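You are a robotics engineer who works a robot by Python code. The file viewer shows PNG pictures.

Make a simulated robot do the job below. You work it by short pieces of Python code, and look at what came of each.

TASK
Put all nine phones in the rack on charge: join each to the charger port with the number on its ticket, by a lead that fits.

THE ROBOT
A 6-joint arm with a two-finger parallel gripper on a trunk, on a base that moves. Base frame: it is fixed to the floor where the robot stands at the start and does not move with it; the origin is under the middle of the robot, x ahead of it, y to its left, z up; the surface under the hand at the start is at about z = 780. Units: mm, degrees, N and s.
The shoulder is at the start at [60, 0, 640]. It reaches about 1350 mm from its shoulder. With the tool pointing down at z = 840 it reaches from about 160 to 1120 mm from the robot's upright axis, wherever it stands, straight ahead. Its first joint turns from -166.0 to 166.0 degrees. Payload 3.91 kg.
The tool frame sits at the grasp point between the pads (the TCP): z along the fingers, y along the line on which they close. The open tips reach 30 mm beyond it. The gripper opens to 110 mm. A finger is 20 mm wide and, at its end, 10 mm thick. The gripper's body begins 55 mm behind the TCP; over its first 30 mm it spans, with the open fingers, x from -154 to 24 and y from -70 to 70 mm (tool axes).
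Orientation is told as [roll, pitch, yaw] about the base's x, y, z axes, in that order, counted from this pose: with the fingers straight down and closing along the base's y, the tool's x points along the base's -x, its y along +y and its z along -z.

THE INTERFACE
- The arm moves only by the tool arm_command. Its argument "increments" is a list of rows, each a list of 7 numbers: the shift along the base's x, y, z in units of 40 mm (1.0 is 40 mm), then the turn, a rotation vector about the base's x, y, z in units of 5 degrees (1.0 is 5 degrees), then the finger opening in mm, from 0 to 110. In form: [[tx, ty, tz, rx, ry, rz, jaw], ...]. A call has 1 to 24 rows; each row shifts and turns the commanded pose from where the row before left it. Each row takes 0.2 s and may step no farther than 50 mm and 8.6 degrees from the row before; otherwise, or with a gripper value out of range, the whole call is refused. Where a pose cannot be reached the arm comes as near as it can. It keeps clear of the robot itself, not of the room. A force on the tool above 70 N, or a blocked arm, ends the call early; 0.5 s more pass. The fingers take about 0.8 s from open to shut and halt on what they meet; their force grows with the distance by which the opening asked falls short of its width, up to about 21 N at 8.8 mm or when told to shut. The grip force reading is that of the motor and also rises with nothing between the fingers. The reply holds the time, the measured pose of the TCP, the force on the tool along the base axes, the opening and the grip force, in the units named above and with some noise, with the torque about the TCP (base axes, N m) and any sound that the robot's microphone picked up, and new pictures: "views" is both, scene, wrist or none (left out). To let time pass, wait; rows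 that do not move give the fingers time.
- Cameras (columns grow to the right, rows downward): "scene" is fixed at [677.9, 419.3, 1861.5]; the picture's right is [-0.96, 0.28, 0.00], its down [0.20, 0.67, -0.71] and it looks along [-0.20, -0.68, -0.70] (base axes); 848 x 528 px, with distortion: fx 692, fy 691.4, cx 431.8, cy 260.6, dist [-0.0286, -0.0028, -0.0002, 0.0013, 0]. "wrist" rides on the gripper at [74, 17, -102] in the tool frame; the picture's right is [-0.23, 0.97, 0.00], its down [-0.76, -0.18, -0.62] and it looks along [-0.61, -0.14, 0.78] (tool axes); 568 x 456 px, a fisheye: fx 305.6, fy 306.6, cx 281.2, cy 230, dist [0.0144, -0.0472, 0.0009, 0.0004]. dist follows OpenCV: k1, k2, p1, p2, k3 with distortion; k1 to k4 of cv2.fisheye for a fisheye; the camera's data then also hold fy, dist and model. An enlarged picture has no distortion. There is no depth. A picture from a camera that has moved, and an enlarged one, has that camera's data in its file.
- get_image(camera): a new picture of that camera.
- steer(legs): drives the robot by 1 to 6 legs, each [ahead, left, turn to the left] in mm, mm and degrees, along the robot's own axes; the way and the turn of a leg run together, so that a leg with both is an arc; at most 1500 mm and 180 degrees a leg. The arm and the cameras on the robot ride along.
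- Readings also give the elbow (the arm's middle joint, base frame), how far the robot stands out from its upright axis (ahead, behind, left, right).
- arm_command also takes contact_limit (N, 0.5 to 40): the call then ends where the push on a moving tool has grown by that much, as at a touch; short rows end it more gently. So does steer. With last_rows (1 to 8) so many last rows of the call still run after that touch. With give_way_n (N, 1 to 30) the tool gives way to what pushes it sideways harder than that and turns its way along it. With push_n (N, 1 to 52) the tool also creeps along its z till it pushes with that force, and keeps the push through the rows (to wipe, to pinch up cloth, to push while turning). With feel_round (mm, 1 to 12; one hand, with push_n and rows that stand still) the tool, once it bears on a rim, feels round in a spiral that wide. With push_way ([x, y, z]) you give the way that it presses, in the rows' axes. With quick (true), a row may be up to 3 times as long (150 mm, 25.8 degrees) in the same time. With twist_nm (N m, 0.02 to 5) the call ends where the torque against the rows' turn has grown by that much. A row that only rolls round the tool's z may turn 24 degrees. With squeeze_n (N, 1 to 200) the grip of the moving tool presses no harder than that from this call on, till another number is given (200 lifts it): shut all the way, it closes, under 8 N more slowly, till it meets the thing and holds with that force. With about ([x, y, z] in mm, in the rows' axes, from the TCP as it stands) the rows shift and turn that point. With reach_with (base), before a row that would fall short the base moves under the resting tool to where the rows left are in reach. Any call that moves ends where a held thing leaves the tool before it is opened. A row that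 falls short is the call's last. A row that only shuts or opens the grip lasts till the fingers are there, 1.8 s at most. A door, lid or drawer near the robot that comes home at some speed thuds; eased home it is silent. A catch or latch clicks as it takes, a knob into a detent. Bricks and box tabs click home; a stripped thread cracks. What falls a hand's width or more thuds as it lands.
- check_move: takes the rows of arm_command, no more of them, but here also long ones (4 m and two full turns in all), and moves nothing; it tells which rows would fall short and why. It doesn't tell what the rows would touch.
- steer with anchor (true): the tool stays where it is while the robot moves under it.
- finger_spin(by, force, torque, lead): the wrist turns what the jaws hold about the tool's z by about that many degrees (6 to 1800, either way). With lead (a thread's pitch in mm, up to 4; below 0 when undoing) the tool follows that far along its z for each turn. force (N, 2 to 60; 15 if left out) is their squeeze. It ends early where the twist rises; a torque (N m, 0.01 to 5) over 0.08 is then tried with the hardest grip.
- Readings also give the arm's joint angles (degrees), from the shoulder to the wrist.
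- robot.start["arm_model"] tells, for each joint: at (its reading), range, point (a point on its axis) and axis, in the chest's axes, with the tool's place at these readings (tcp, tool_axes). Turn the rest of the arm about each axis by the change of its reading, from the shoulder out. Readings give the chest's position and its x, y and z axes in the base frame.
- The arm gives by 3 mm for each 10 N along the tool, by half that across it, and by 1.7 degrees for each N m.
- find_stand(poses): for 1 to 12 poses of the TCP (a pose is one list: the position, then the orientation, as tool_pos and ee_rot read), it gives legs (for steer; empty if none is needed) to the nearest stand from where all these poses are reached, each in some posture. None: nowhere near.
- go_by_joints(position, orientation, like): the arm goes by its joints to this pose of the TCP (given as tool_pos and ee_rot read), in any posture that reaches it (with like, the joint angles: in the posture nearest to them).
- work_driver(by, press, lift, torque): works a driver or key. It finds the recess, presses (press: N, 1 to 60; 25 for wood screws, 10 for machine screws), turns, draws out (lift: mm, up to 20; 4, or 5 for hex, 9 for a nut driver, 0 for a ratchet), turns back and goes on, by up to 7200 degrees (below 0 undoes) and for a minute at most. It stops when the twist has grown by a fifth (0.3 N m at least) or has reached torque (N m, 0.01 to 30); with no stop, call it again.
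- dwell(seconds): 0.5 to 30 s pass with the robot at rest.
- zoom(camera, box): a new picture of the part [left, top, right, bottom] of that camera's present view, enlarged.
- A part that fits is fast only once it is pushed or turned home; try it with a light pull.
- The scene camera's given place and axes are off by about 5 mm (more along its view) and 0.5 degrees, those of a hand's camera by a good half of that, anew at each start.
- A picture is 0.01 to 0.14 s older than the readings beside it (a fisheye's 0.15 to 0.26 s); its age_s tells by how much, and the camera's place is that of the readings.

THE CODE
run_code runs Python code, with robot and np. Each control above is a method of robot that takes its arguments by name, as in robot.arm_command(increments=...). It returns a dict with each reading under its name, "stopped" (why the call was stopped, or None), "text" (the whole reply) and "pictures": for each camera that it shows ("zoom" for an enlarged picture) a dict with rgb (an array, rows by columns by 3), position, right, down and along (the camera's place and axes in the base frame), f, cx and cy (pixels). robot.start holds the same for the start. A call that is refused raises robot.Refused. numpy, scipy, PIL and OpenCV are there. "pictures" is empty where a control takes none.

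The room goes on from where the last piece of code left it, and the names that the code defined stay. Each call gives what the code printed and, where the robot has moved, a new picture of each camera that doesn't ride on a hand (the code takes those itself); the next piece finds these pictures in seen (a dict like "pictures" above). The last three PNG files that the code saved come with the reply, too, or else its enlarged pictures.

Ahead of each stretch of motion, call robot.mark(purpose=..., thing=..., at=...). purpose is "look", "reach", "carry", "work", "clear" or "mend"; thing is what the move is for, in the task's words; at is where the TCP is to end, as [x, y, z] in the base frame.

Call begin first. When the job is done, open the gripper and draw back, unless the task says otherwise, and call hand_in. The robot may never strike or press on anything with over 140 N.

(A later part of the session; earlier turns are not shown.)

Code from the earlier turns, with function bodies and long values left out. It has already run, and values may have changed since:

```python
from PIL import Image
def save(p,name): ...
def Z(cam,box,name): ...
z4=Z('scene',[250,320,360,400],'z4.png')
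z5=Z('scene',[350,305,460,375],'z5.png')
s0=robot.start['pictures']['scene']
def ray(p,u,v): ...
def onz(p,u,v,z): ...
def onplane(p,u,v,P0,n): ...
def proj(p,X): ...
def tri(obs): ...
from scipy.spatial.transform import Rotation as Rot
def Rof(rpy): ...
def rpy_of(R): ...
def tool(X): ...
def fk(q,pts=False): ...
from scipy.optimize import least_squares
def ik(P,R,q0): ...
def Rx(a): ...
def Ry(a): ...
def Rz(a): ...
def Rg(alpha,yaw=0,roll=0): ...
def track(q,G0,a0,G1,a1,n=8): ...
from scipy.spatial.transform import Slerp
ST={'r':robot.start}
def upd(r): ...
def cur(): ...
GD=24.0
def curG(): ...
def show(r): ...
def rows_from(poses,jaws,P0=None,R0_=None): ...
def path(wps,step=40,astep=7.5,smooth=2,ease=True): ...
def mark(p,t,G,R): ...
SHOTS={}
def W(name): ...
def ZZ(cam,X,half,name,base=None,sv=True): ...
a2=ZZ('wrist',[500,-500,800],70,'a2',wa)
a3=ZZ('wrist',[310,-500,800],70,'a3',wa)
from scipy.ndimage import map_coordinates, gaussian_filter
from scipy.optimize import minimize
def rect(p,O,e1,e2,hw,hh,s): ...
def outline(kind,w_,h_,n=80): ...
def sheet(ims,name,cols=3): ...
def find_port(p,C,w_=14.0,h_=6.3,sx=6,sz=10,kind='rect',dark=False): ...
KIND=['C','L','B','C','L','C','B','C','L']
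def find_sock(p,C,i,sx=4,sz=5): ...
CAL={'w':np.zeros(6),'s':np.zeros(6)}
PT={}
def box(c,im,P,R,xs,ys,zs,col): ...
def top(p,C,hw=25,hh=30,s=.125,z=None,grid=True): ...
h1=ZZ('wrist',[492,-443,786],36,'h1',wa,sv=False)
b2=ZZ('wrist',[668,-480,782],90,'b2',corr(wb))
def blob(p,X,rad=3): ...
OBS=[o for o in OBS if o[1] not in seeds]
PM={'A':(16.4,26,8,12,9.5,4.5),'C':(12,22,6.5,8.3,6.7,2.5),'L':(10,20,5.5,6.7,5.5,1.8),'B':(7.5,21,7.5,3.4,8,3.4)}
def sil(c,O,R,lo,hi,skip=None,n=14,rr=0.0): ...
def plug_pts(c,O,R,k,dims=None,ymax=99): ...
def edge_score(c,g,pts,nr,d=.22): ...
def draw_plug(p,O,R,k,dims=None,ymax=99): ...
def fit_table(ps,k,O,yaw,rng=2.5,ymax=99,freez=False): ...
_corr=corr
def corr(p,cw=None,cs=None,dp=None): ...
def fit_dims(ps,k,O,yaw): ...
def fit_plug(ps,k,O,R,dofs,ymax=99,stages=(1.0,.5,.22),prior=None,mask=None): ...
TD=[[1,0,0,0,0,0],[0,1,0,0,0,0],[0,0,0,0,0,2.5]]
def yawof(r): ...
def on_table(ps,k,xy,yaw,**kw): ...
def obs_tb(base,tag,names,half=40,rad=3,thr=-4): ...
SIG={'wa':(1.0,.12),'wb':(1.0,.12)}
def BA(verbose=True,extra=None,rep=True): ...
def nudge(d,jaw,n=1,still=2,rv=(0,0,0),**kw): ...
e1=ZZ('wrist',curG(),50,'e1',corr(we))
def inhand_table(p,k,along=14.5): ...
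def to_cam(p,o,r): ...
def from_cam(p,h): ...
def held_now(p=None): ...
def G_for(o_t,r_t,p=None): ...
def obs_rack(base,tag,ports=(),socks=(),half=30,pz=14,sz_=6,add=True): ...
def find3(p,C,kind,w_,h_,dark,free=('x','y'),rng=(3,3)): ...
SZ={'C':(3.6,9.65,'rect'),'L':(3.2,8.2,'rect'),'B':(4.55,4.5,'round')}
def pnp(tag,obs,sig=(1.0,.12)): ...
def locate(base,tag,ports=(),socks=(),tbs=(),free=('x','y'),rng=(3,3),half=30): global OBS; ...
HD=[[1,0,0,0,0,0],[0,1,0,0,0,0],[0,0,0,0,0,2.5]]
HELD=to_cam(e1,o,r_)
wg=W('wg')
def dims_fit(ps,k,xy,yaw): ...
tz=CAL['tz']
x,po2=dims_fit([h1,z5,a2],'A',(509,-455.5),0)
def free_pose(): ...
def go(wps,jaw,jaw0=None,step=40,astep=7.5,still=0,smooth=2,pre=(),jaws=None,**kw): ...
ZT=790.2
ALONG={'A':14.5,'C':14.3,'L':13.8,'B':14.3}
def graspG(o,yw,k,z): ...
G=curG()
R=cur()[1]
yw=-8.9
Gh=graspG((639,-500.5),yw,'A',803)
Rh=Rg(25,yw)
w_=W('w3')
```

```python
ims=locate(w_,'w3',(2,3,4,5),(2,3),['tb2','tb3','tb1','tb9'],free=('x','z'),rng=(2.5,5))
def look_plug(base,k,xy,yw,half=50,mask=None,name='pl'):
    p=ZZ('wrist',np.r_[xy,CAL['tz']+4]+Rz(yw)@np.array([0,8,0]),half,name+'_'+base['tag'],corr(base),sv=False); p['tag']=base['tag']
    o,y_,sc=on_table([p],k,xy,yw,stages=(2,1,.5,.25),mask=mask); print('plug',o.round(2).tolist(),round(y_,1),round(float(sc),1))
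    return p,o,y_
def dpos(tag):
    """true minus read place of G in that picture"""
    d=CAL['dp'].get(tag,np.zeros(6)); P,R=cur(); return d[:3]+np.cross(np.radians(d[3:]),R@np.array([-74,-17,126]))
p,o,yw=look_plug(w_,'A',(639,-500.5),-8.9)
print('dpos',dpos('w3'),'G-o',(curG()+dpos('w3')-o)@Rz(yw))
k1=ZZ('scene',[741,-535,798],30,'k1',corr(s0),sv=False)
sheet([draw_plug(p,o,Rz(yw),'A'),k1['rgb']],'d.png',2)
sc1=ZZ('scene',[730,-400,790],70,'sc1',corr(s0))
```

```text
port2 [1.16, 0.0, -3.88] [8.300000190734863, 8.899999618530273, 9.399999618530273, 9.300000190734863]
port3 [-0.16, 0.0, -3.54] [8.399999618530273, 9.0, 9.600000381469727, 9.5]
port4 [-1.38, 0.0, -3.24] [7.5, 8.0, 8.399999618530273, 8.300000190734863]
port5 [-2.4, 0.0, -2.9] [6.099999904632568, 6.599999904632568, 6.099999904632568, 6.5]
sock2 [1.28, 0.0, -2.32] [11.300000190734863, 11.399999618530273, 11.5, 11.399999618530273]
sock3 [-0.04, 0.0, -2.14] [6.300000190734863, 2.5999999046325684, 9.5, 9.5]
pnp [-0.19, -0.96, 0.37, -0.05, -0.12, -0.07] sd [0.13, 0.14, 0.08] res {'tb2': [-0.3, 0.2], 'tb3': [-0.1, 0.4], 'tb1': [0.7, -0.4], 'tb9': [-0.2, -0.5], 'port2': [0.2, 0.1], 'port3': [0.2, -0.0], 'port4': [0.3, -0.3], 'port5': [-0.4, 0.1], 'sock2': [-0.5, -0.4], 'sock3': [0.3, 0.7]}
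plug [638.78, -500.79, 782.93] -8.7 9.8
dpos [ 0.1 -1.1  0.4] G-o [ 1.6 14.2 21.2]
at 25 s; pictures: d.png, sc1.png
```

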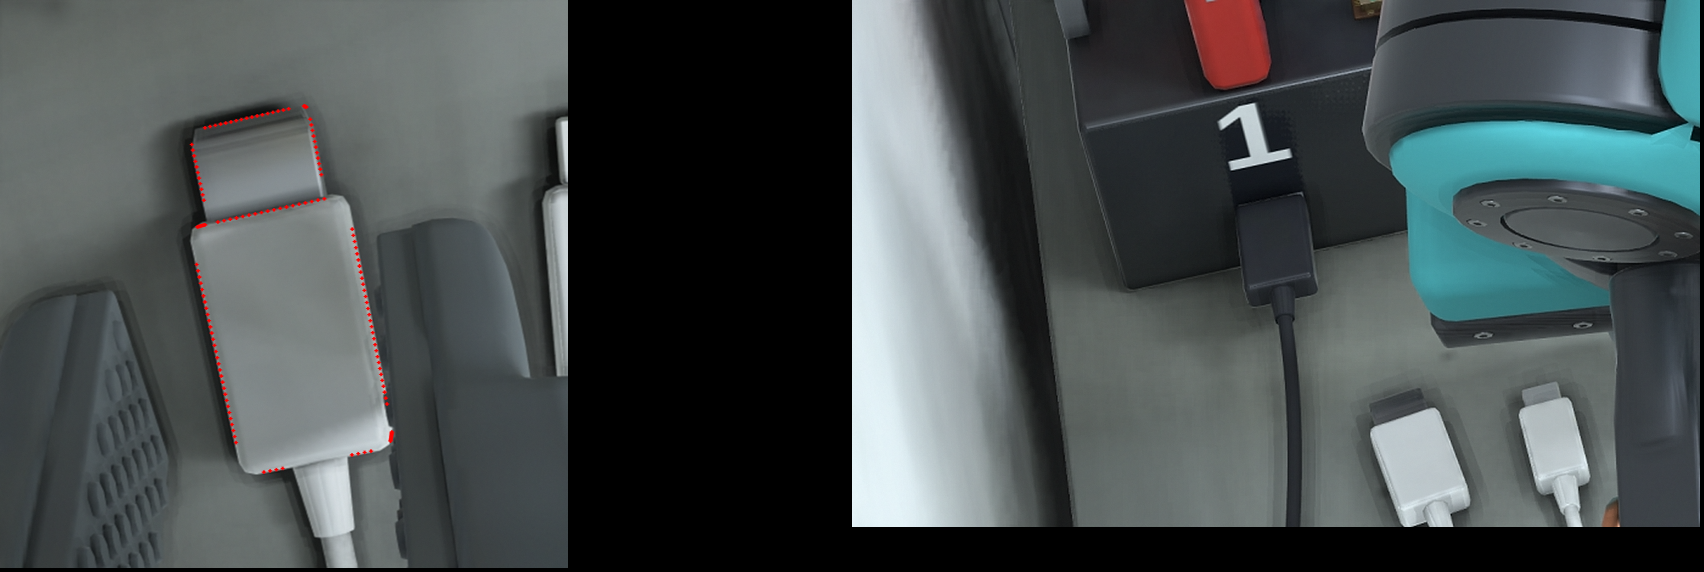

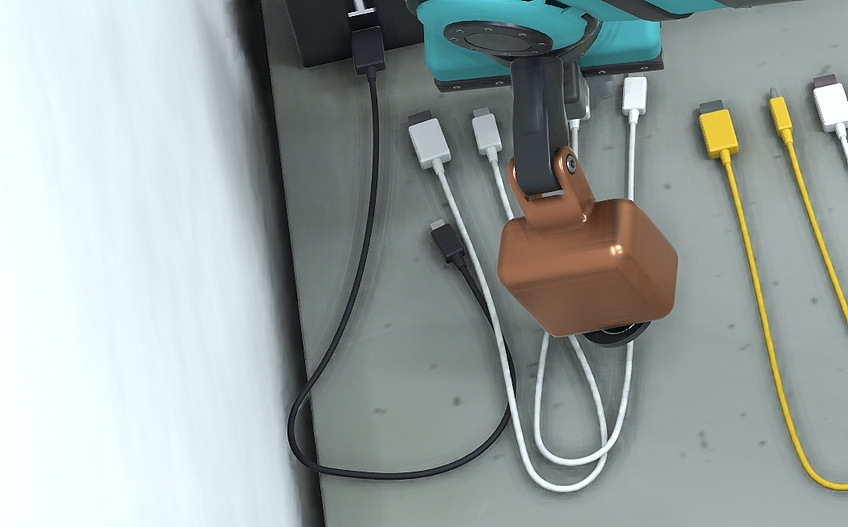

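```python
def descend_close(o,yw,k,tag,jaw,z=ZT,close=True,side=0):
    P,R=cur(); G=curG(); Gt=graspG(o,yw,k,z)-dpos(tag)*np.array([1,1,0])+Rz(yw)@np.array([side,0,0]); Rt=Rg(25,yw); sl=Slerp([0,1],Rot.from_matrix([R,Rt]))
    ps=[]
    for a,b in ((.7,.4),(1,.8),(1,1)):
        r_=sl(a).as_matrix(); g=G+(Gt-G)*np.array([a,a,b]); ps.append((g-GD*r_[:,2],r_))
    rows=rows_from(ps,[jaw]*3)+[[0,0,0,0,0,0,jaw]]+([[0]*7]*4 if close else [[0,0,0,0,0,0,jaw]]*2)
    r=upd(robot.arm_command(increments=rows)); show(r); print('   off target',(curG()-Gt).round(2).tolist()); return r
r=descend_close(o,yw,'A','w3',23)
def after_grip(tag,k,ports=(),socks=(),tbs=(),half=50):
    global HELD,HK
    w=W(tag); ims=locate(w,tag,ports,socks,tbs,free=('x','z'),rng=(2.5,6))
    p=ZZ('wrist',curG()+np.array([0,-8,-5]),half,tag+'_h',corr(w),sv=False); p['tag']=tag
    o,r_=inhand_table(p,k,ALONG[k]); HELD=to_cam(p,o,r_); HK=k; print('HELD',HELD[0].round(2).tolist(),'dpos',dpos(tag))
    Image.fromarray(draw_plug(p,o,r_,k)).save('d.png'); return w
w_=after_grip('w4','A',(2,3,4,5),(2,),['tb2','tb3','tb1'])
```

```text
t 27.1 stop None G [640.05, -487.3, 790.83] rot [-0.2, 24.9, 81.3] F [-0.3, 1.5, 0.7] T [0.01, 0.0, 0.02] gap 15.2 21.7 q [33.4, 14.7, 0.0, 101.3, -27.4, 55.9, -100.8]
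   > mean force: [-0.04, 0.17, -0.06]
   > joints allow a turn about the tool's z of: [270.0, -70.0]
   off target [-0.81, -1.94, 0.63]
port2 [-0.46, 0.0, -1.64] [8.800000190734863, 9.399999618530273, 9.800000190734863, 9.800000190734863]
port3 [-0.66, 0.0, -1.66] [9.0, 9.600000381469727, 10.0, 10.0]
port4 [-0.96, 0.0, -1.68] [8.100000381469727, 8.600000381469727, 8.899999618530273, 8.899999618530273]
port5 [-1.08, 0.0, -1.52] [4.199999809265137, 4.699999809265137, 4.199999809265137, 4.599999904632568]
sock2 [-0.3, 0.0, -1.54] [11.899999618530273, 12.100000381469727, 12.0, 11.899999618530273]
pnp [0.6, -0.34, 1.16, 0.06, -0.02, -0.01] sd [0.19, 0.17, 0.08] res {'tb2': [-0.4, 0.6], 'tb3': [-0.1, 0.5], 'tb1': [0.8, -0.6], 'port2': [0.1, 0.2], 'port3': [0.2, -0.2], 'port4': [-0.6, -0.1], 'port5': [0.2, 0.2], 'sock2': [0.0, -0.2]}
on table [637.89, -500.59, 782.93] yaw -6.8 tool yaw -8.6 sc 7.3 G-o [0.15, 13.47, 7.9]
HELD [-3.06, -34.18, 155.91] dpos [ 0.7 -0.2  1.2]
at 27 s; pictures: scene, w4.png, d.png
```

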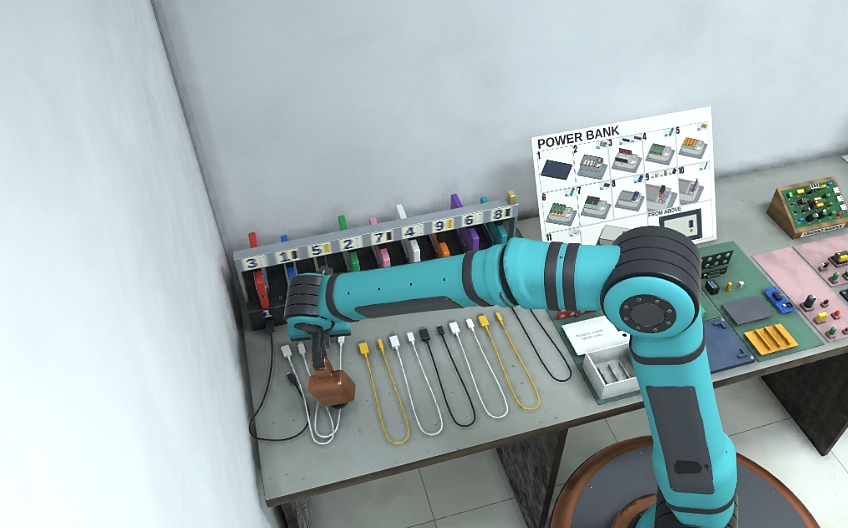

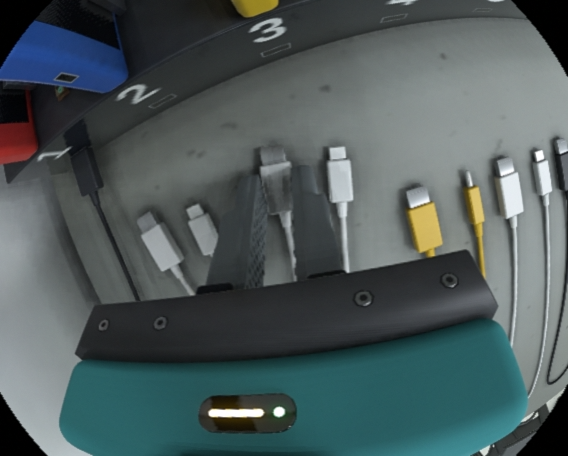

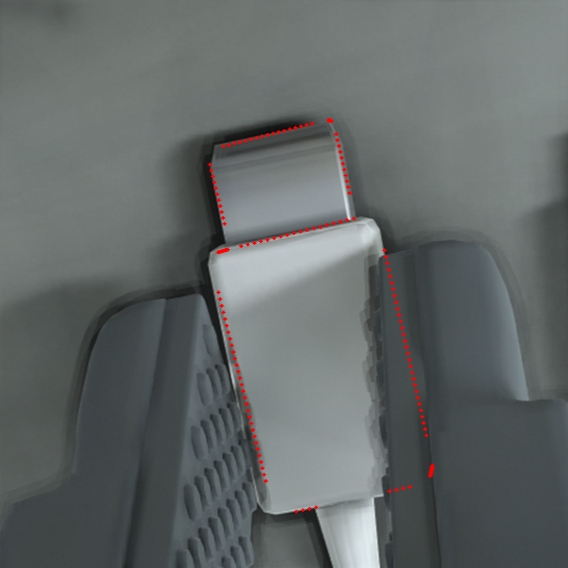

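```python
def inhand_table(p,k,along=14.5):
    P,R=p['tcp']; G=P+GD*R[:,2]; yw=np.degrees(np.arctan2(-R[1,1],-R[0,1]))+.5
    g=G+Rz(yw)@np.array([0,-along,0]); g[2]=CAL['tz']+PM[k][2]/2
    o,r_,sc,x=fit_plug([p],k,g,Rz(yw),TD,stages=(1.5,.8,.4,.22),mask=lambda q:(q[:,1]<3)|(q[:,0]>0)|((q[:,1]>PM[k][1]-1)&(q[:,0]>-3)),prior=[3,3,.12])
    print('on table',o.round(2).tolist(),'yaw',round(yawof(r_),1),'tool yaw',round(yw-.5,1),'sc',round(float(sc),1),'G-o',((G+dpos(p['tag'])-o)@Rz(yw)).round(2).tolist())
    return o,r_
p=SHOTS['w4_h']; o,r_=inhand_table(p,'A'); HELD=to_cam(p,o,r_)
def carry_port(i,base,lift=18,thing=''):
    o_t=PT[f'port{i}']+np.array([0,9.2+7,0]); Gt,Rt=G_for(o_t,np.eye(3),base)
    mark('carry',thing,Gt+np.array([0,-16,0]),Rt); G=curG(); R=cur()[1]
    Rm=Slerp([0,1],Rot.from_matrix([R,Rt]))(.2).as_matrix()
    lead=min(16,max(6,(G[1]-Gt[1])*.4))
    a=G+(Gt-G)*.1; a[2]=G[2]+lift
    return go([(a,Rm),(Gt+np.array([0,lead,1]),Rt),(Gt,Rt)],0,step=24,still=4)
def check_port(i,tag,ports,socks=(),tbs=()):
    w=W(tag); ims=locate(w,tag,ports,socks,tbs)
    p=ZZ('wrist',PT[f'port{i}']+np.array([0,14,0]),50,tag+'_h',corr(w),sv=False); p['tag']=tag
    o,r_=from_cam(p,HELD)
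    o,r_,sc,x=fit_plug([p],'A',o,r_,HD,stages=(.5,.22),mask=lambda q:(q[:,1]<3)|(q[:,0]>0),prior=[3,3,.12])
    tip=o+r_@np.array([0,-9.2,0]); off=tip-PT[f'port{i}']
    print('tip off',off.round(2).tolist(),'rot',np.degrees(Rot.from_matrix(r_).as_rotvec()),'slip',x.round(2).tolist())
    sheet([draw_plug(p,o,r_,'A'),np.vstack(ims[:3])],'d.png',2); return off,r_
r=carry_port(2,w_,thing='big plug of the white lead to port 2')
off,r_=check_port(2,'w5',(2,3,4),(1,2,3),['tb2','tb3','tb6'])
```

```text
on table [638.25, -500.65, 782.93] yaw -8.3 tool yaw -8.6 sc 8.7 G-o [0.59, 13.37, 9.09]
t 28.8 stop None G [679.1, -520.34, 808.15] rot [-0.2, 25.0, 89.5] F [0.1, 0.1, -0.5] T [0.02, -0.03, 0.0] gap 15.2 20.7 q [34.5, 17.6, 0.0, 95.5, -25.3, 54.7, -111.3]
   > mean force: [0.2, -0.27, 0.17]
   > joints allow a turn about the tool's z of: [280.0, -60.0]
   off target [0.75, 2.5, 2.45] [-0.1, 0.0, -0.09] 8 rows
port2 [-0.66, -0.26, 0.0] [2.0, 2.299999952316284, 6.800000190734863, 7.300000190734863]
port3 [-0.28, -0.32, 0.0] [1.899999976158142, 2.299999952316284, 5.900000095367432, 6.400000095367432]
port4 [0.08, -0.36, 0.0] [1.7999999523162842, 1.899999976158142, 2.799999952316284, 3.200000047683716]
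sock1 [-1.62, 0.0, 0.0] [5.300000190734863, 5.599999904632568, 5.900000095367432, 5.199999809265137]
sock2 [-0.7, -0.02, 0.0] [4.800000190734863, 5.099999904632568, 7.400000095367432, 7.300000190734863]
sock3 [0.06, -0.14, 0.0] [4.900000095367432, 5.900000095367432, 4.400000095367432, 6.099999904632568]
pnp [0.34, 0.16, 1.14, 0.08, -0.07, -0.05] sd [0.1, 0.11, 0.06] res {'tb2': [-0.2, 0.6], 'tb3': [-0.4, 0.6], 'tb6': [13.3, -7.2], 'port2': [0.0, 0.2], 'port3': [0.0, 0.1], 'port4': [-0.2, 0.0], 'sock1': [-0.3, 0.3], 'sock2': [-0.1, -0.5], 'sock3': [0.2, -0.0]}
tip off [-1.42, 7.71, 0.75] rot [-0.2 -0.  -0.7] slip [0.08, 0.1, -0.16]
at 29 s; pictures: scene, w5.png, d.png
```

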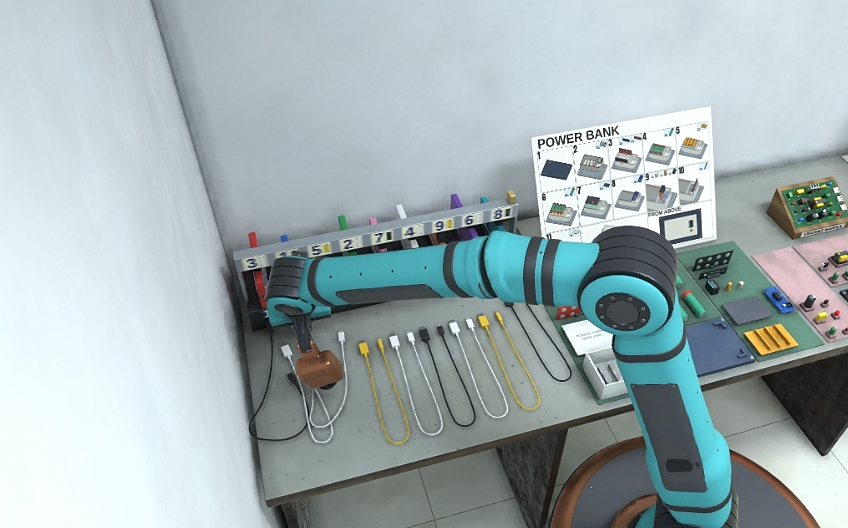

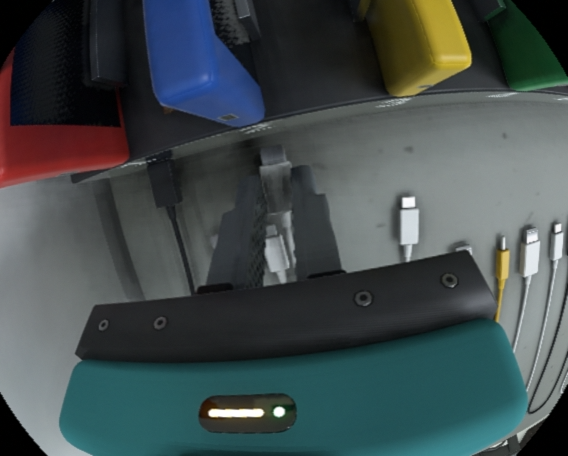

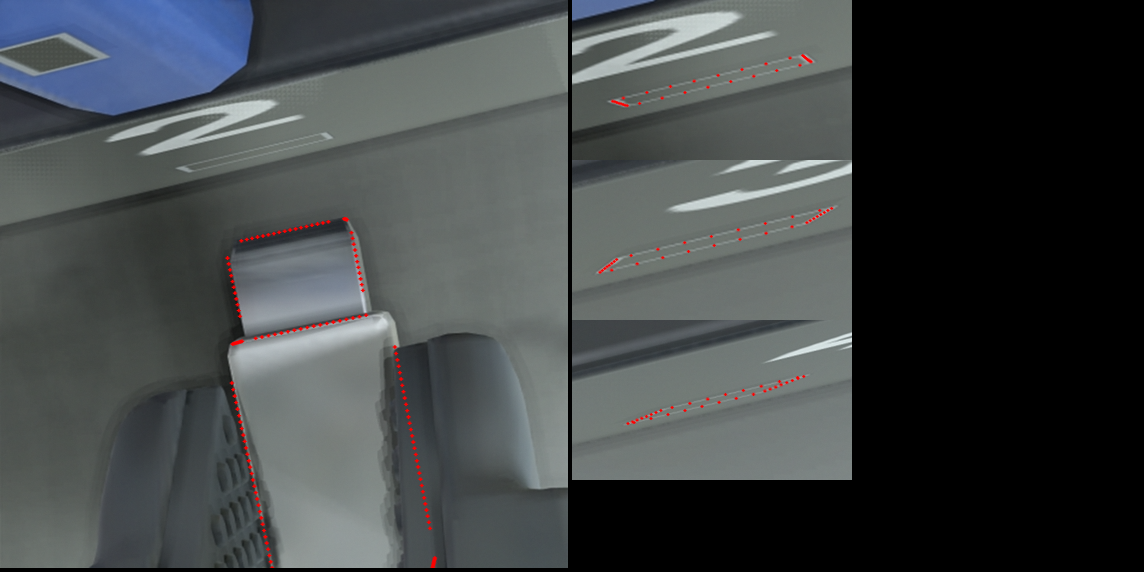

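```python
def camA(p): return np.array([p['right'],p['down'],p['along']],float).T
P,R=SHOTS['wc']['tcp']; MNT_R=R.T@camA(SHOTS['wc']); MNT_P=R.T@(SHOTS['wc']['position']-P); print(MNT_P.round(2).tolist())
def tcp_from(p):
    R=camA(p)@MNT_R.T; u,_,vt=np.linalg.svd(R); R=u@vt; return np.array(p['position'])-R@MNT_P,R
for n in ('wa','wb','wc','wd','we','wf','wg','w3','w4','w5','w5_port2','w5_h'):
    p=SHOTS[n]; P,R=tcp_from(p); print(n,(P-p['tcp'][0]).round(2).tolist(),np.degrees(Rot.from_matrix(R@p['tcp'][1].T).as_rotvec()).round(2).tolist(),p['age_s'])
p=robot.get_image(camera='wrist')['pictures']['wrist']; print(tcp_from(p)[0]-cur()[0])
print(PT['port2'],from_cam(SHOTS['w5_h'],HELD)[0],from_cam(SHOTS['w4_h'],HELD)[0])
```

```text
[72.92, 17.48, -102.97]
wa [0.31, -1.59, -0.15] [0.13, -0.02, 0.15] 0.207
wb [0.12, -1.01, -0.94] [0.08, 0.1, 0.22] 0.199
wc [0.0, 0.0, 0.0] [0.0, -0.0, 0.0] 0.22
wd [-0.98, -1.27, -1.57] [-0.08, 0.04, 0.09] 0.211
we [-0.34, -1.4, -0.98] [0.06, 0.04, 0.14] 0.211
wf [-0.63, -1.08, -1.79] [0.11, -0.07, 0.08] 0.209
wg [-0.54, -1.4, -0.54] [0.02, 0.07, 0.0] 0.207
w3 [-0.35, -0.57, -0.23] [0.2, 0.08, 0.12] 0.204
w4 [-0.54, -0.03, 0.18] [0.13, 0.08, 0.13] 0.203
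w5 [-2.42, -2.38, -1.6] [0.04, 0.12, -0.01] 0.202
w5_port2 [-2.42, -2.38, -1.6] [0.04, 0.12, -0.01] 0.202
w5_h [-2.42, -2.38, -1.6] [0.04, 0.12, -0.01] 0.202
[-2.4 -2.4 -1.6]
[ 678.5 -552.5  797.8] [ 677.1 -535.7  798.5] [ 638.2 -500.7  782.9]
at 29 s; pictures: none, as the robot has not moved
```

```python
OBS=[o for o in OBS if not(o[3]=='w5' and o[1]=='tb6')]
r=nudge([1.42,-5.2,-.75],0,n=2,still=3,rv=(0,0,.5))
off,r_=check_port(2,'w6',(2,3,4),(1,2),['tb2','tb3'])
```

```text
t 29.9 stop None G [680.04, -527.3, 805.13] rot [-0.1, 24.9, 90.0] F [0.6, -0.1, -0.6] T [-0.03, -0.01, -0.03] gap 15.2 20.4 q [34.9, 18.2, 0.0, 95.0, -25.1, 54.4, -112.2]
   > mean force: [0.01, 0.15, 0.26]
   > joints allow a turn about the tool's z of: [280.0, -60.0]
   moved [0.95, -6.96, -3.02]
port2 [-0.38, -0.14, 0.0] [0.8999999761581421, 0.699999988079071, 5.800000190734863, 4.199999809265137]
port3 [-0.16, -0.08, 0.0] [0.699999988079071, 0.699999988079071, 3.9000000953674316, 4.800000190734863]
port4 [0.28, -0.02, 0.0] [0.699999988079071, 1.2000000476837158, 1.399999976158142, 1.399999976158142]
sock1 [-1.34, -0.02, 0.0] [0.699999988079071, 4.199999809265137, 4.199999809265137, 3.299999952316284]
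sock2 [-0.54, 0.06, 0.0] [4.599999904632568, 4.5, 7.5, 7.099999904632568]
pnp [0.37, -0.03, 0.6, 0.04, -0.02, -0.04] sd [0.25, 0.2, 0.5] res {'tb2': [-0.7, 0.1], 'tb3': [0.5, 0.4], 'sock2': [0.0, -0.1]}
tip off [1.44, 1.63, -1.9] rot [-0.1 -0.  -0.2] slip [0.07, 0.12, -0.15]
at 30 s; pictures: scene, w6.png, d.png
```

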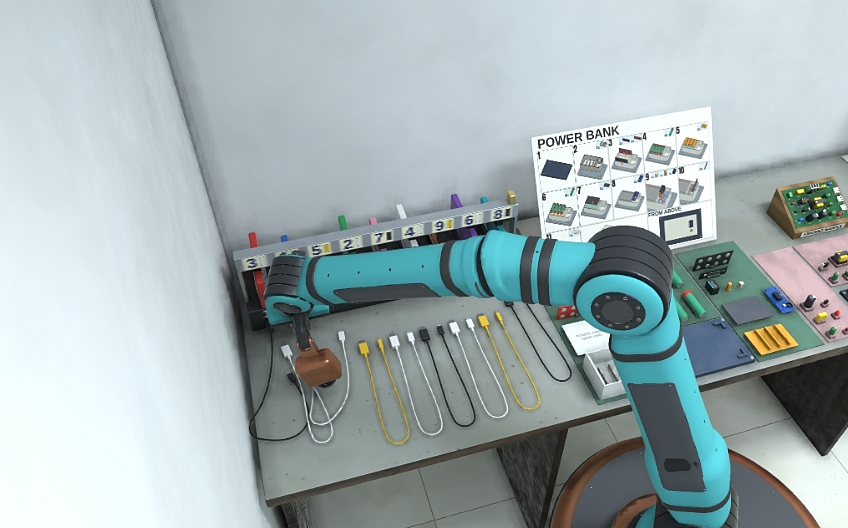

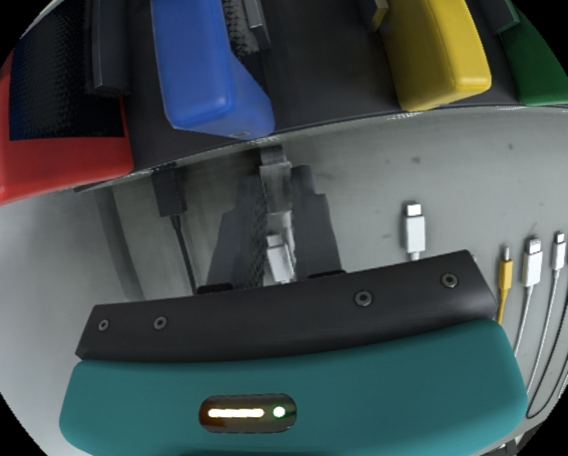

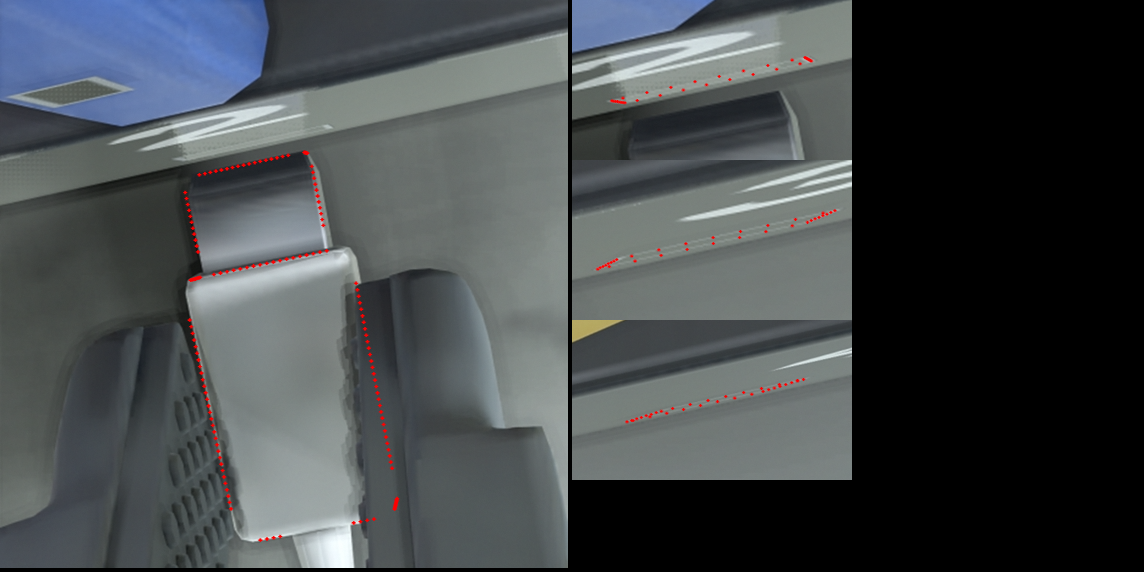

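```python
import inspect
src=inspect.getsource(locate) if False else None
def locate(base,tag,ports=(),socks=(),tbs=(),free=('x','y'),rng=(3,3),half=30,quiet=True):
    global OBS
    OBS=[o for o in OBS if o[3]!=tag]; CAL['dp'].pop(tag,None); base['tag']=tag; items=[]; ims=[]
    CAL['dp'][tag]=DP0.copy()
    for n in [f'port{i}' for i in ports]+[f'sock{i}' for i in socks]:
        nm=f'{tag}_{n}'; p=ZZ('wrist',PT[n],half,nm,corr(base),sv=False); p['tag']=tag; items.append((nm,n,p))
    tb=[]
    for n in tbs:
        nm=f'{tag}_{n}'; p=ZZ('wrist',PT[n],40,nm,corr(base),sv=False); p['tag']=tag; uv,d=blob(p,PT[n],2.2)
        if -20<d<-4 and np.linalg.norm(onz(corr(p),*uv,PT[n][2])-PT[n])<2: tb.append((nm,n,uv,tag))
    for it in range(2):
        obs=list(tb); ims=[]
        for nm,n,p in items:
            i=int(n[4:]); rg=rng if it==0 else (.6,.6)
            if n[0]=='p': X,uv,sc,im=find3(p,PT[n],'rect',14.0,6.35,False,free,rg)
            else: a,b,k=SZ[KIND[i-1]]; X,uv,sc,im=find3(p,PT[n],k,a,b,True,free,rg)
            ims.append(im)
            if it==0 and not quiet: print(n,(X-PT[n]).round(2).tolist(),sc.astype(float).round(1).tolist())
            if sc.min()>.4 and sc[2:].min()>2: obs.append((nm,n,uv,tag))
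        pnp(tag,obs,quiet=(it==0))
    OBS+=obs; return ims
DP0=np.array([.35,-.1,1.0,.05,-.05,-.02])
def pnp(tag,obs,sig=(.5,.08),quiet=False):
    def f(d):
        r=[]
        for sh,n,uv,_ in obs:
            p=SHOTS[sh]; c=_corr(p,None,None,d); sg=(.07 if n[:2]!='tb' else .25)*p['f']/abs((PT[n]-c['position'])@c['along'])
            r+=list((proj(c,PT[n])[0]-uv)/sg)
        return np.r_[r,(d-DP0)[:3]/sig[0],(d-DP0)[3:]/sig[1]]
    s=least_squares(f,DP0,loss='soft_l1',f_scale=1.5); CAL['dp'][tag]=s.x; SIG[tag]=sig
    if not quiet: print('pnp',s.x.round(2).tolist(),'sd',np.sqrt(np.diag(np.linalg.inv(s.jac.T@s.jac)))[:3].round(2).tolist(),'res',{o[1]:round(float(np.abs(s.fun[2*i:2*i+2]).max()),1) for i,o in enumerate(obs)})
off,r_=check_port(2,'w6',(2,3,4),(1,2),['tb2','tb3'])
P6=tcp_from(SHOTS['w6'])[0]
r=nudge([-off[0],0,-off[2]],0,n=1,still=3)
off,r_=check_port(2,'w7',(2,3,4),(1,2),['tb2','tb3']); print(tcp_from(SHOTS['w7'])[0]-P6)
```

```text
pnp [0.28, -0.01, 0.88, 0.06, -0.03, 0.02] sd [0.13, 0.12, 0.08] res {'tb2': 1.1, 'tb3': 0.4, 'port2': 0.1, 'port3': 0.4, 'sock1': 0.4, 'sock2': 0.5}
tip off [1.37, 1.71, -1.63] rot [-0.1 -0.   0.1] slip [0.03, 0.11, -0.06]
t 30.8 stop None G [678.42, -527.5, 805.43] rot [-0.1, 24.9, 89.9] F [0.2, -0.3, 0.1] T [0.01, -0.03, -0.02] gap 15.2 21.3 q [34.9, 18.0, 0.0, 95.0, -25.1, 54.5, -112.3]
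   > mean force: [0.12, 0.0, -0.17]
   > joints allow a turn about the tool's z of: [280.0, -60.0]
   moved [-1.62, -0.2, 0.3]
pnp [0.25, -0.69, 0.66, 0.06, -0.05, -0.01] sd [0.15, 0.13, 0.21] res {'tb2': 0.7, 'tb3': 0.5, 'port2': 0.5, 'port3': 0.3, 'sock2': 0.3}
tip off [-0.06, 1.05, -0.46] rot [-0.1  0.1 -0.2] slip [0.08, 0.09, -0.15]
[-1.4  0.1  1.4]
at 31 s; pictures: scene, w6.png, w7.png, d.png
```

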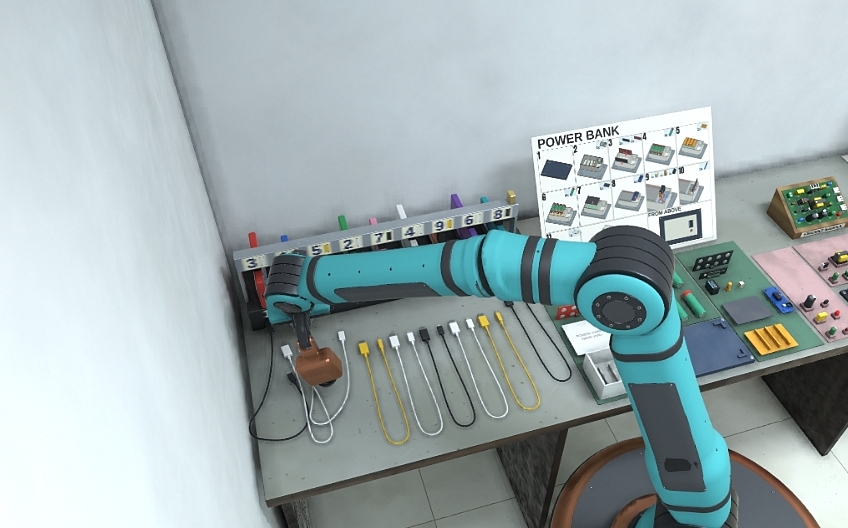

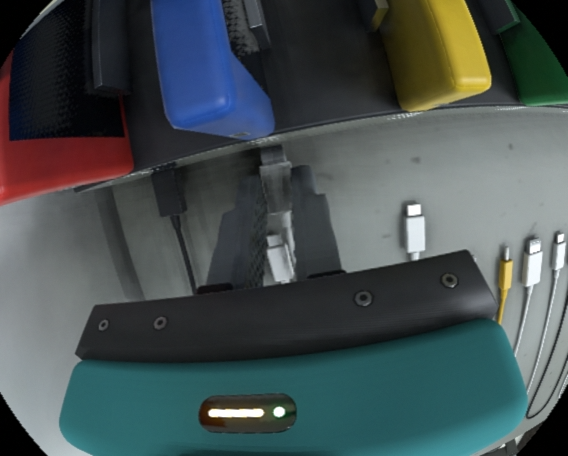

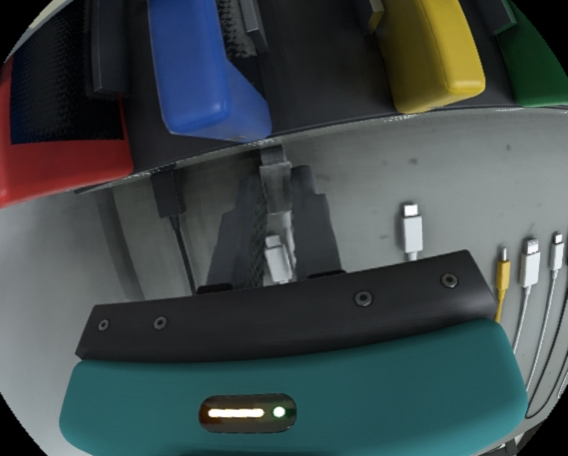

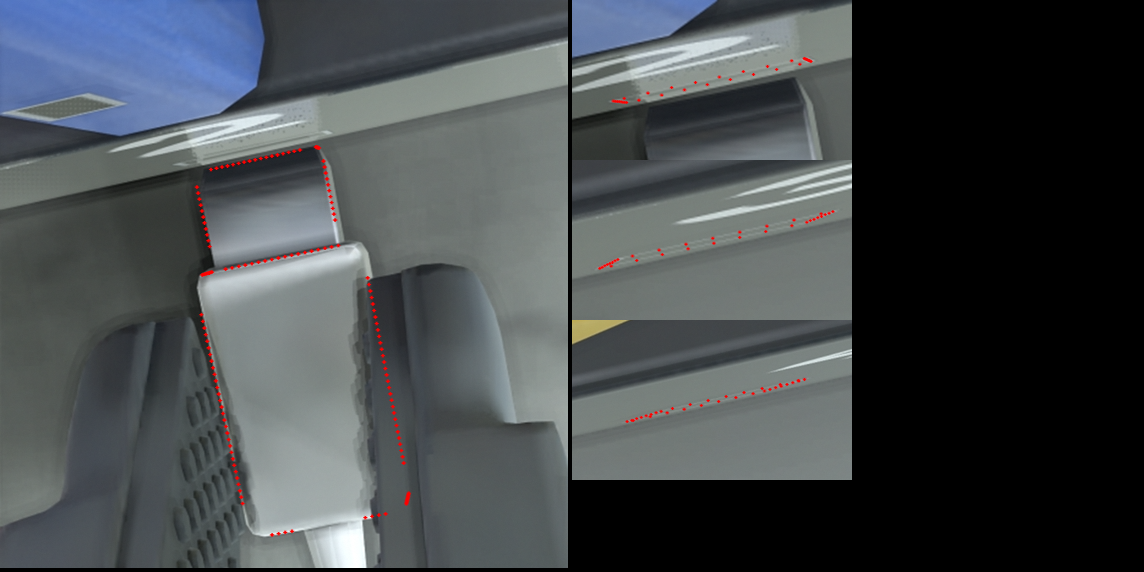

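```python
def push(off,depth,over=3.3,limit=15,thing='',speed=2.5,fix=(1,1)):
    tot=off[1]+depth+over; G0=curG(); mark('work',thing,G0+np.array([0,-(off[1]+depth),0]),cur()[1])
    first=min(max(off[1]-1.2,0),3); n=int(np.ceil((tot-first)/speed))
    rows=[[-off[0]*fix[0]/40,-first/40,-off[2]*fix[1]/40,0,0,0,0]]+[[0,-(tot-first)/n/40,0,0,0,0,0]]*n+[[0]*7]*3
    P0=tcp_from(robot.get_image(camera='wrist')['pictures']['wrist'])
    r=upd(robot.arm_command(increments=[[float(v) for v in x] for x in rows],contact_limit=limit)); show(r)
    P1=tcp_from(robot.get_image(camera='wrist')['pictures']['wrist']); d=P1[0]+GD*P1[1][:,2]-P0[0]-GD*P0[1][:,2]
    print('   went',d.round(2).tolist(),'needed',round(off[1]+depth,2)); return r,d
def pull(n_pull=3.0):
    r0=ST['r']; F=np.array(r0.get('mean force',r0['wrist_force']),float); P0=tcp_from(robot.get_image(camera='wrist')['pictures']['wrist'])
    r=nudge([.2*F[0],(F[1]+n_pull)/3.0,.2*F[2]],0,n=1,still=3)
    P1=tcp_from(robot.get_image(camera='wrist')['pictures']['wrist']); print('   true shift',(P1[0]+GD*P1[1][:,2]-P0[0]-GD*P0[1][:,2]).round(2).tolist()); return r
r,d=push(off,9.2,thing='big plug of the white lead into port 2')
if 'snap' in r['text']: r=pull()
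```

```text
t 33.0 stop None G [679.94, -538.44, 806.61] rot [-0.1, 24.2, 90.0] F [-0.7, 11.1, -3.0] T [0.4, 0.02, 0.01] gap 15.2 20.6 q [35.8, 18.8, 0.0, 93.8, -23.9, 54.9, -114.0]
   > mean force: [-0.82, 11.0, -2.37]
   > joints allow a turn about the tool's z of: [280.0, -50.0]
   > heard: snap
   went [1.6, -9.97, 0.09] needed 10.25
t 33.9 stop None G [679.77, -538.48, 806.37] rot [-0.4, 25.1, 90.0] F [1.9, -2.7, -1.1] T [-0.1, -0.03, 0.06] gap 15.2 21.0 q [35.6, 18.4, 0.0, 94.3, -24.7, 54.1, -113.3]
   > mean force: [2.44, -1.47, -1.56]
   > joints allow a turn about the tool's z of: [280.0, -60.0]
   moved [-0.17, -0.04, -0.24]
   true shift [-0.81, -0.05, 0.12]
at 34 s; pictures: scene
```

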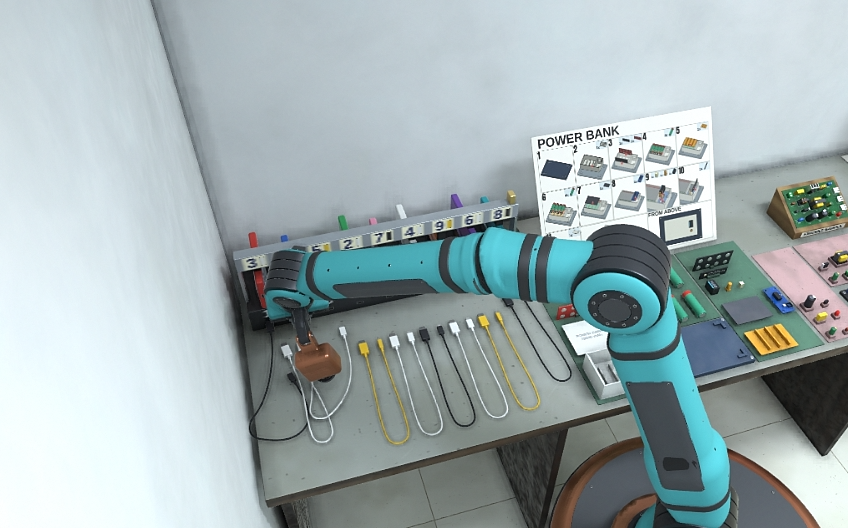

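```python
w_=W('w8'); w_['tag']='w8'; CAL['dp']['w8']=DP0.copy()
sc1=ZZ('scene',[670,-410,790],75,'sc1',corr(s0))
Image.fromarray(top(sc1,[670,-420,CAL['tz']+5],130,110,.25)).save('d.png')
```

```text
at 34 s; pictures: w8.png, sc1.png, d.png
```

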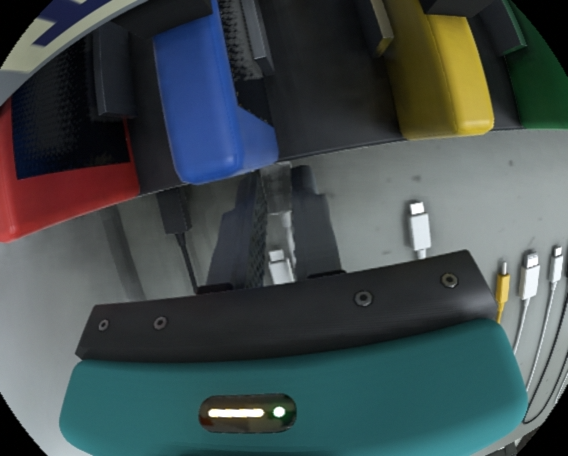

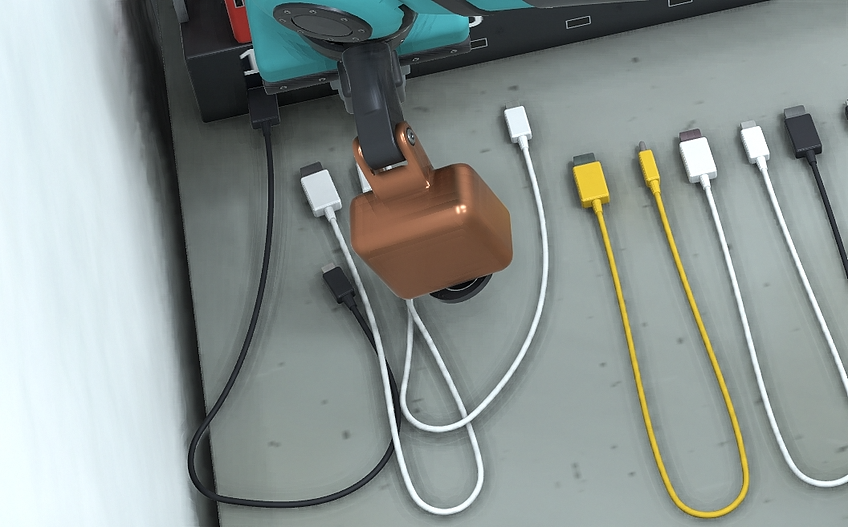

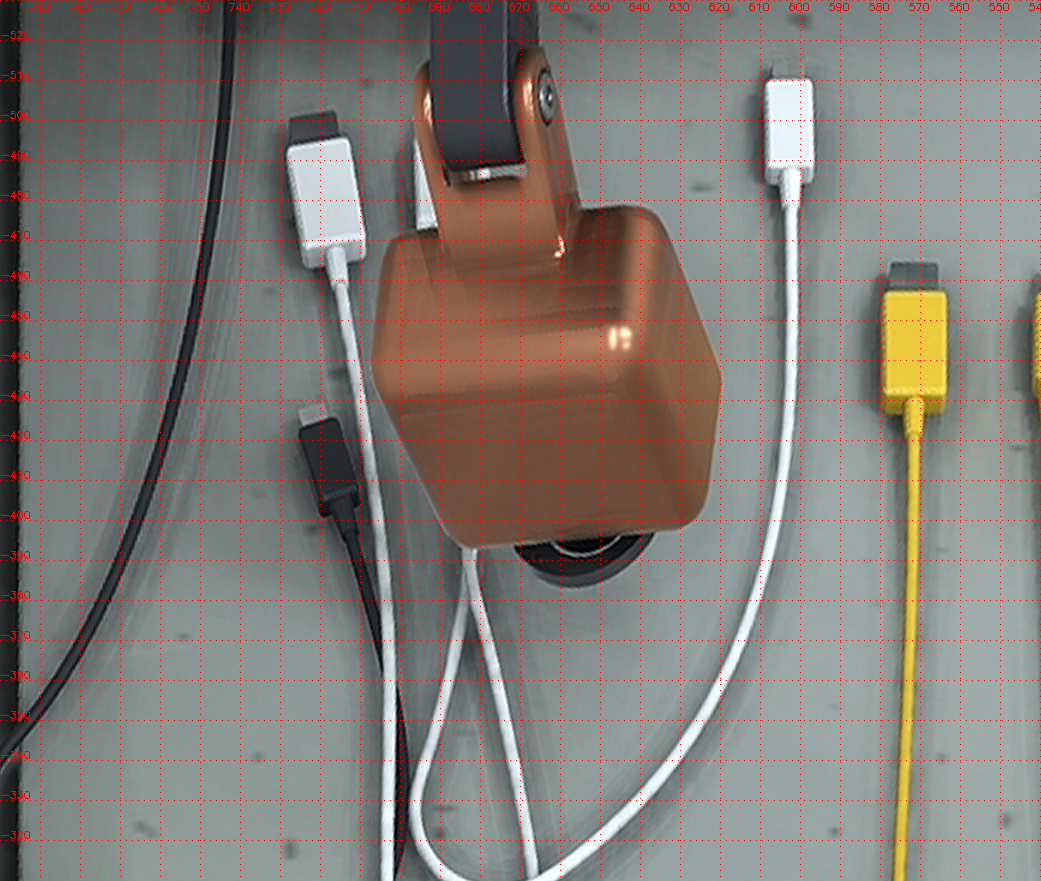

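```python
def release_to(Gh,Rh,jaw,thing_from,thing_to,open_=23,via=(),zt=ZT,step=28):
    G=curG(); R=cur()[1]; up=G-R[:,2]*24
    mark('clear',thing_from,up,R)
    r=upd(robot.arm_command(increments=[[0,0,0,0,0,0,open_]]+rows_from([(up-GD*R[:,2],R)],[open_],*free_pose()))); show(r)
    mark('reach',thing_to,np.r_[Gh[:2],zt],Rh)
    return go(list(via)+[(Gh+np.array([0,0,14]),Rh),(Gh,Rh)],jaw,jaw0=open_,step=step,still=3)
yw=7.6; Gh=graspG((720.6,-492.4),yw,'A',803); Rh=Rg(25,yw)
r=release_to(Gh,Rh,21,'big plug of the white lead in port 2','big plug of the white lead for port 3',via=[([705,-495,830],Rg(25,5))])
w_=W('w9'); ims=locate(w_,'w9',(3,4),(1,2),['tb2','tb3','tb9'],free=('x','z'),rng=(2.5,6))
p,o,yw=look_plug(w_,'A',(720.6,-492.4),7.6)
print('dpos',dpos('w9'),'G-o',(curG()+dpos('w9')-o)@Rz(yw))
Image.fromarray(draw_plug(p,o,Rz(yw),'A')).save('d.png')
```

```text
t 35.5 stop None G [680.07, -527.44, 827.45] rot [-0.4, 25.0, 90.0] F [0.1, 0.0, -0.1] T [-0.02, -0.02, 0.0] gap 22.8 0.0 q [34.9, 17.5, 0.0, 93.5, -24.3, 56.1, -113.5]
   > joints allow a turn about the tool's z of: [280.0, -60.0]
t 37.2 stop None G [716.37, -476.49, 802.87] rot [-0.1, 25.1, 97.5] F [0.5, 0.4, 0.3] T [0.0, 0.01, -0.01] gap 21.7 0.1 q [30.7, 17.6, 0.0, 96.0, -24.7, 52.6, -115.4]
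   > mean force: [0.37, 0.12, -0.32]
   > joints allow a turn about the tool's z of: [280.0, -50.0]
   off target [-2.31, 1.54, -0.13] [-0.09, -0.1, -0.06] 7 rows
pnp [0.05, -0.01, 0.61, 0.07, -0.07, -0.01] sd [0.2, 0.24, 0.31] res {'tb2': 0.3, 'tb3': 0.3, 'port3': 0.4, 'port4': 0.4}
plug [720.9, -492.57, 782.93] 9.9 10.3
dpos [0.2 0.2 0.7] G-o [-1.4 16.7 20.6]
at 37 s; pictures: scene, w9.png, d.png
```

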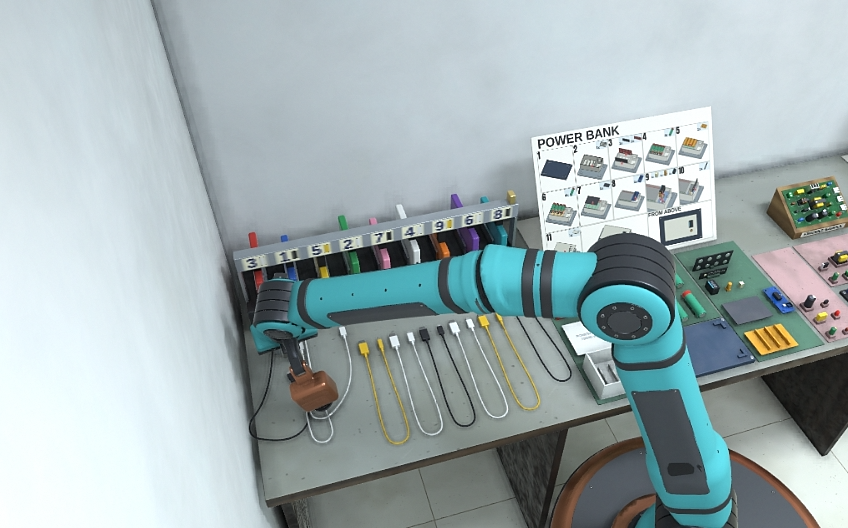

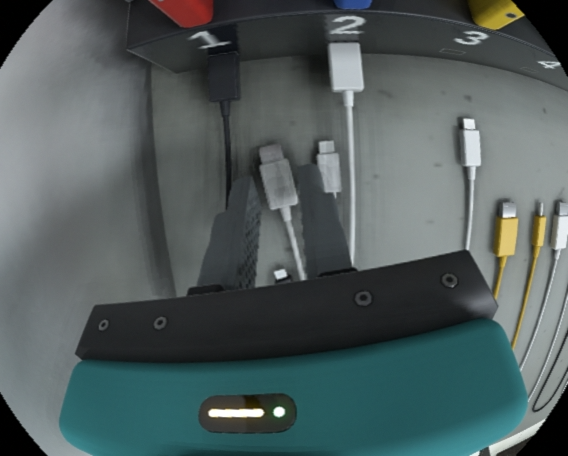

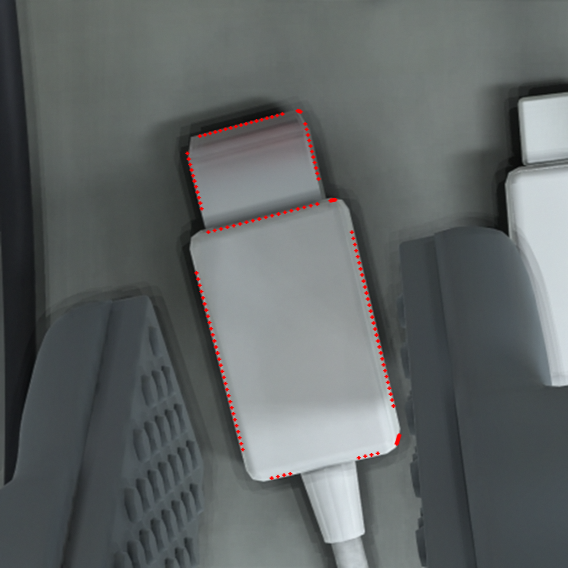

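```python
c=corr(e1); zc=CAL['tz']+8.45
a=onz(c,182,178,zc); b=onz(c,363,140,zc); o1,r1=inhand_table(e1,'A'); print(a,b,(0.5*(a+b)-o1)@Rz(12.1),np.linalg.norm(a-b))
al=((0.5*(a+b)-o1)@Rz(12.1))[1]+11.6-.4
Gtrue=o1+Rz(12.1)@np.array([0,al,5.66]); GCAM=camA(c).T@(Gtrue-c['position']); print('along',al,'GCAM',GCAM)
RCAM=Rot.from_matrix([camA(corr(SHOTS[n])).T@SHOTS[n]['tcp'][1] for n in ('wc','we','wf','w3','w4','w5','w6','w7','w9')]).mean().as_matrix()
def trueGR(p):
    c=corr(p); A=camA(c); R=A@RCAM; u,_,vt=np.linalg.svd(R); return c['position']+A@GCAM,u@vt
for n in ('wc','we','wf','w3','w4','w5','w6','w7','w9'):
    G,R=trueGR(SHOTS[n]); P,R_=SHOTS[n]['tcp']; print(n,(G-P-GD*R_[:,2]).round(2).tolist(),np.degrees(Rot.from_matrix(R@R_.T).as_rotvec()).round(2).tolist())
```

```text
on table [752.63, -423.04, 782.93] yaw 12.8 tool yaw 12.1 sc 9.4 G-o [0.38, 14.55, 7.63]
[ 759.6 -417.9  787.4] [ 743.3 -421.4  787.4] [-0.4  3.6  4.5] 16.660638135565232
along 14.76407947642407 GCAM [ -1.5 -17.9 151.3]
wc [0.63, 1.31, -0.78] [-0.11, -0.02, -0.04]
we [0.13, 0.08, -1.55] [-0.06, 0.01, 0.08]
wf [0.15, 0.45, -1.16] [0.04, -0.12, 0.06]
w3 [0.36, -0.17, -0.84] [0.05, -0.02, -0.01]
w4 [0.7, 1.24, 0.35] [0.08, 0.08, 0.07]
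w5 [-1.57, -0.54, -1.41] [0.01, 0.06, -0.11]
w6 [0.07, 0.4, -0.74] [-0.02, -0.02, -0.05]
w7 [0.27, -0.04, 0.13] [-0.0, 0.06, -0.0]
w9 [0.96, -0.51, -0.45] [0.04, -0.07, -0.01]
at 37 s; pictures: none, as the robot has not moved
```

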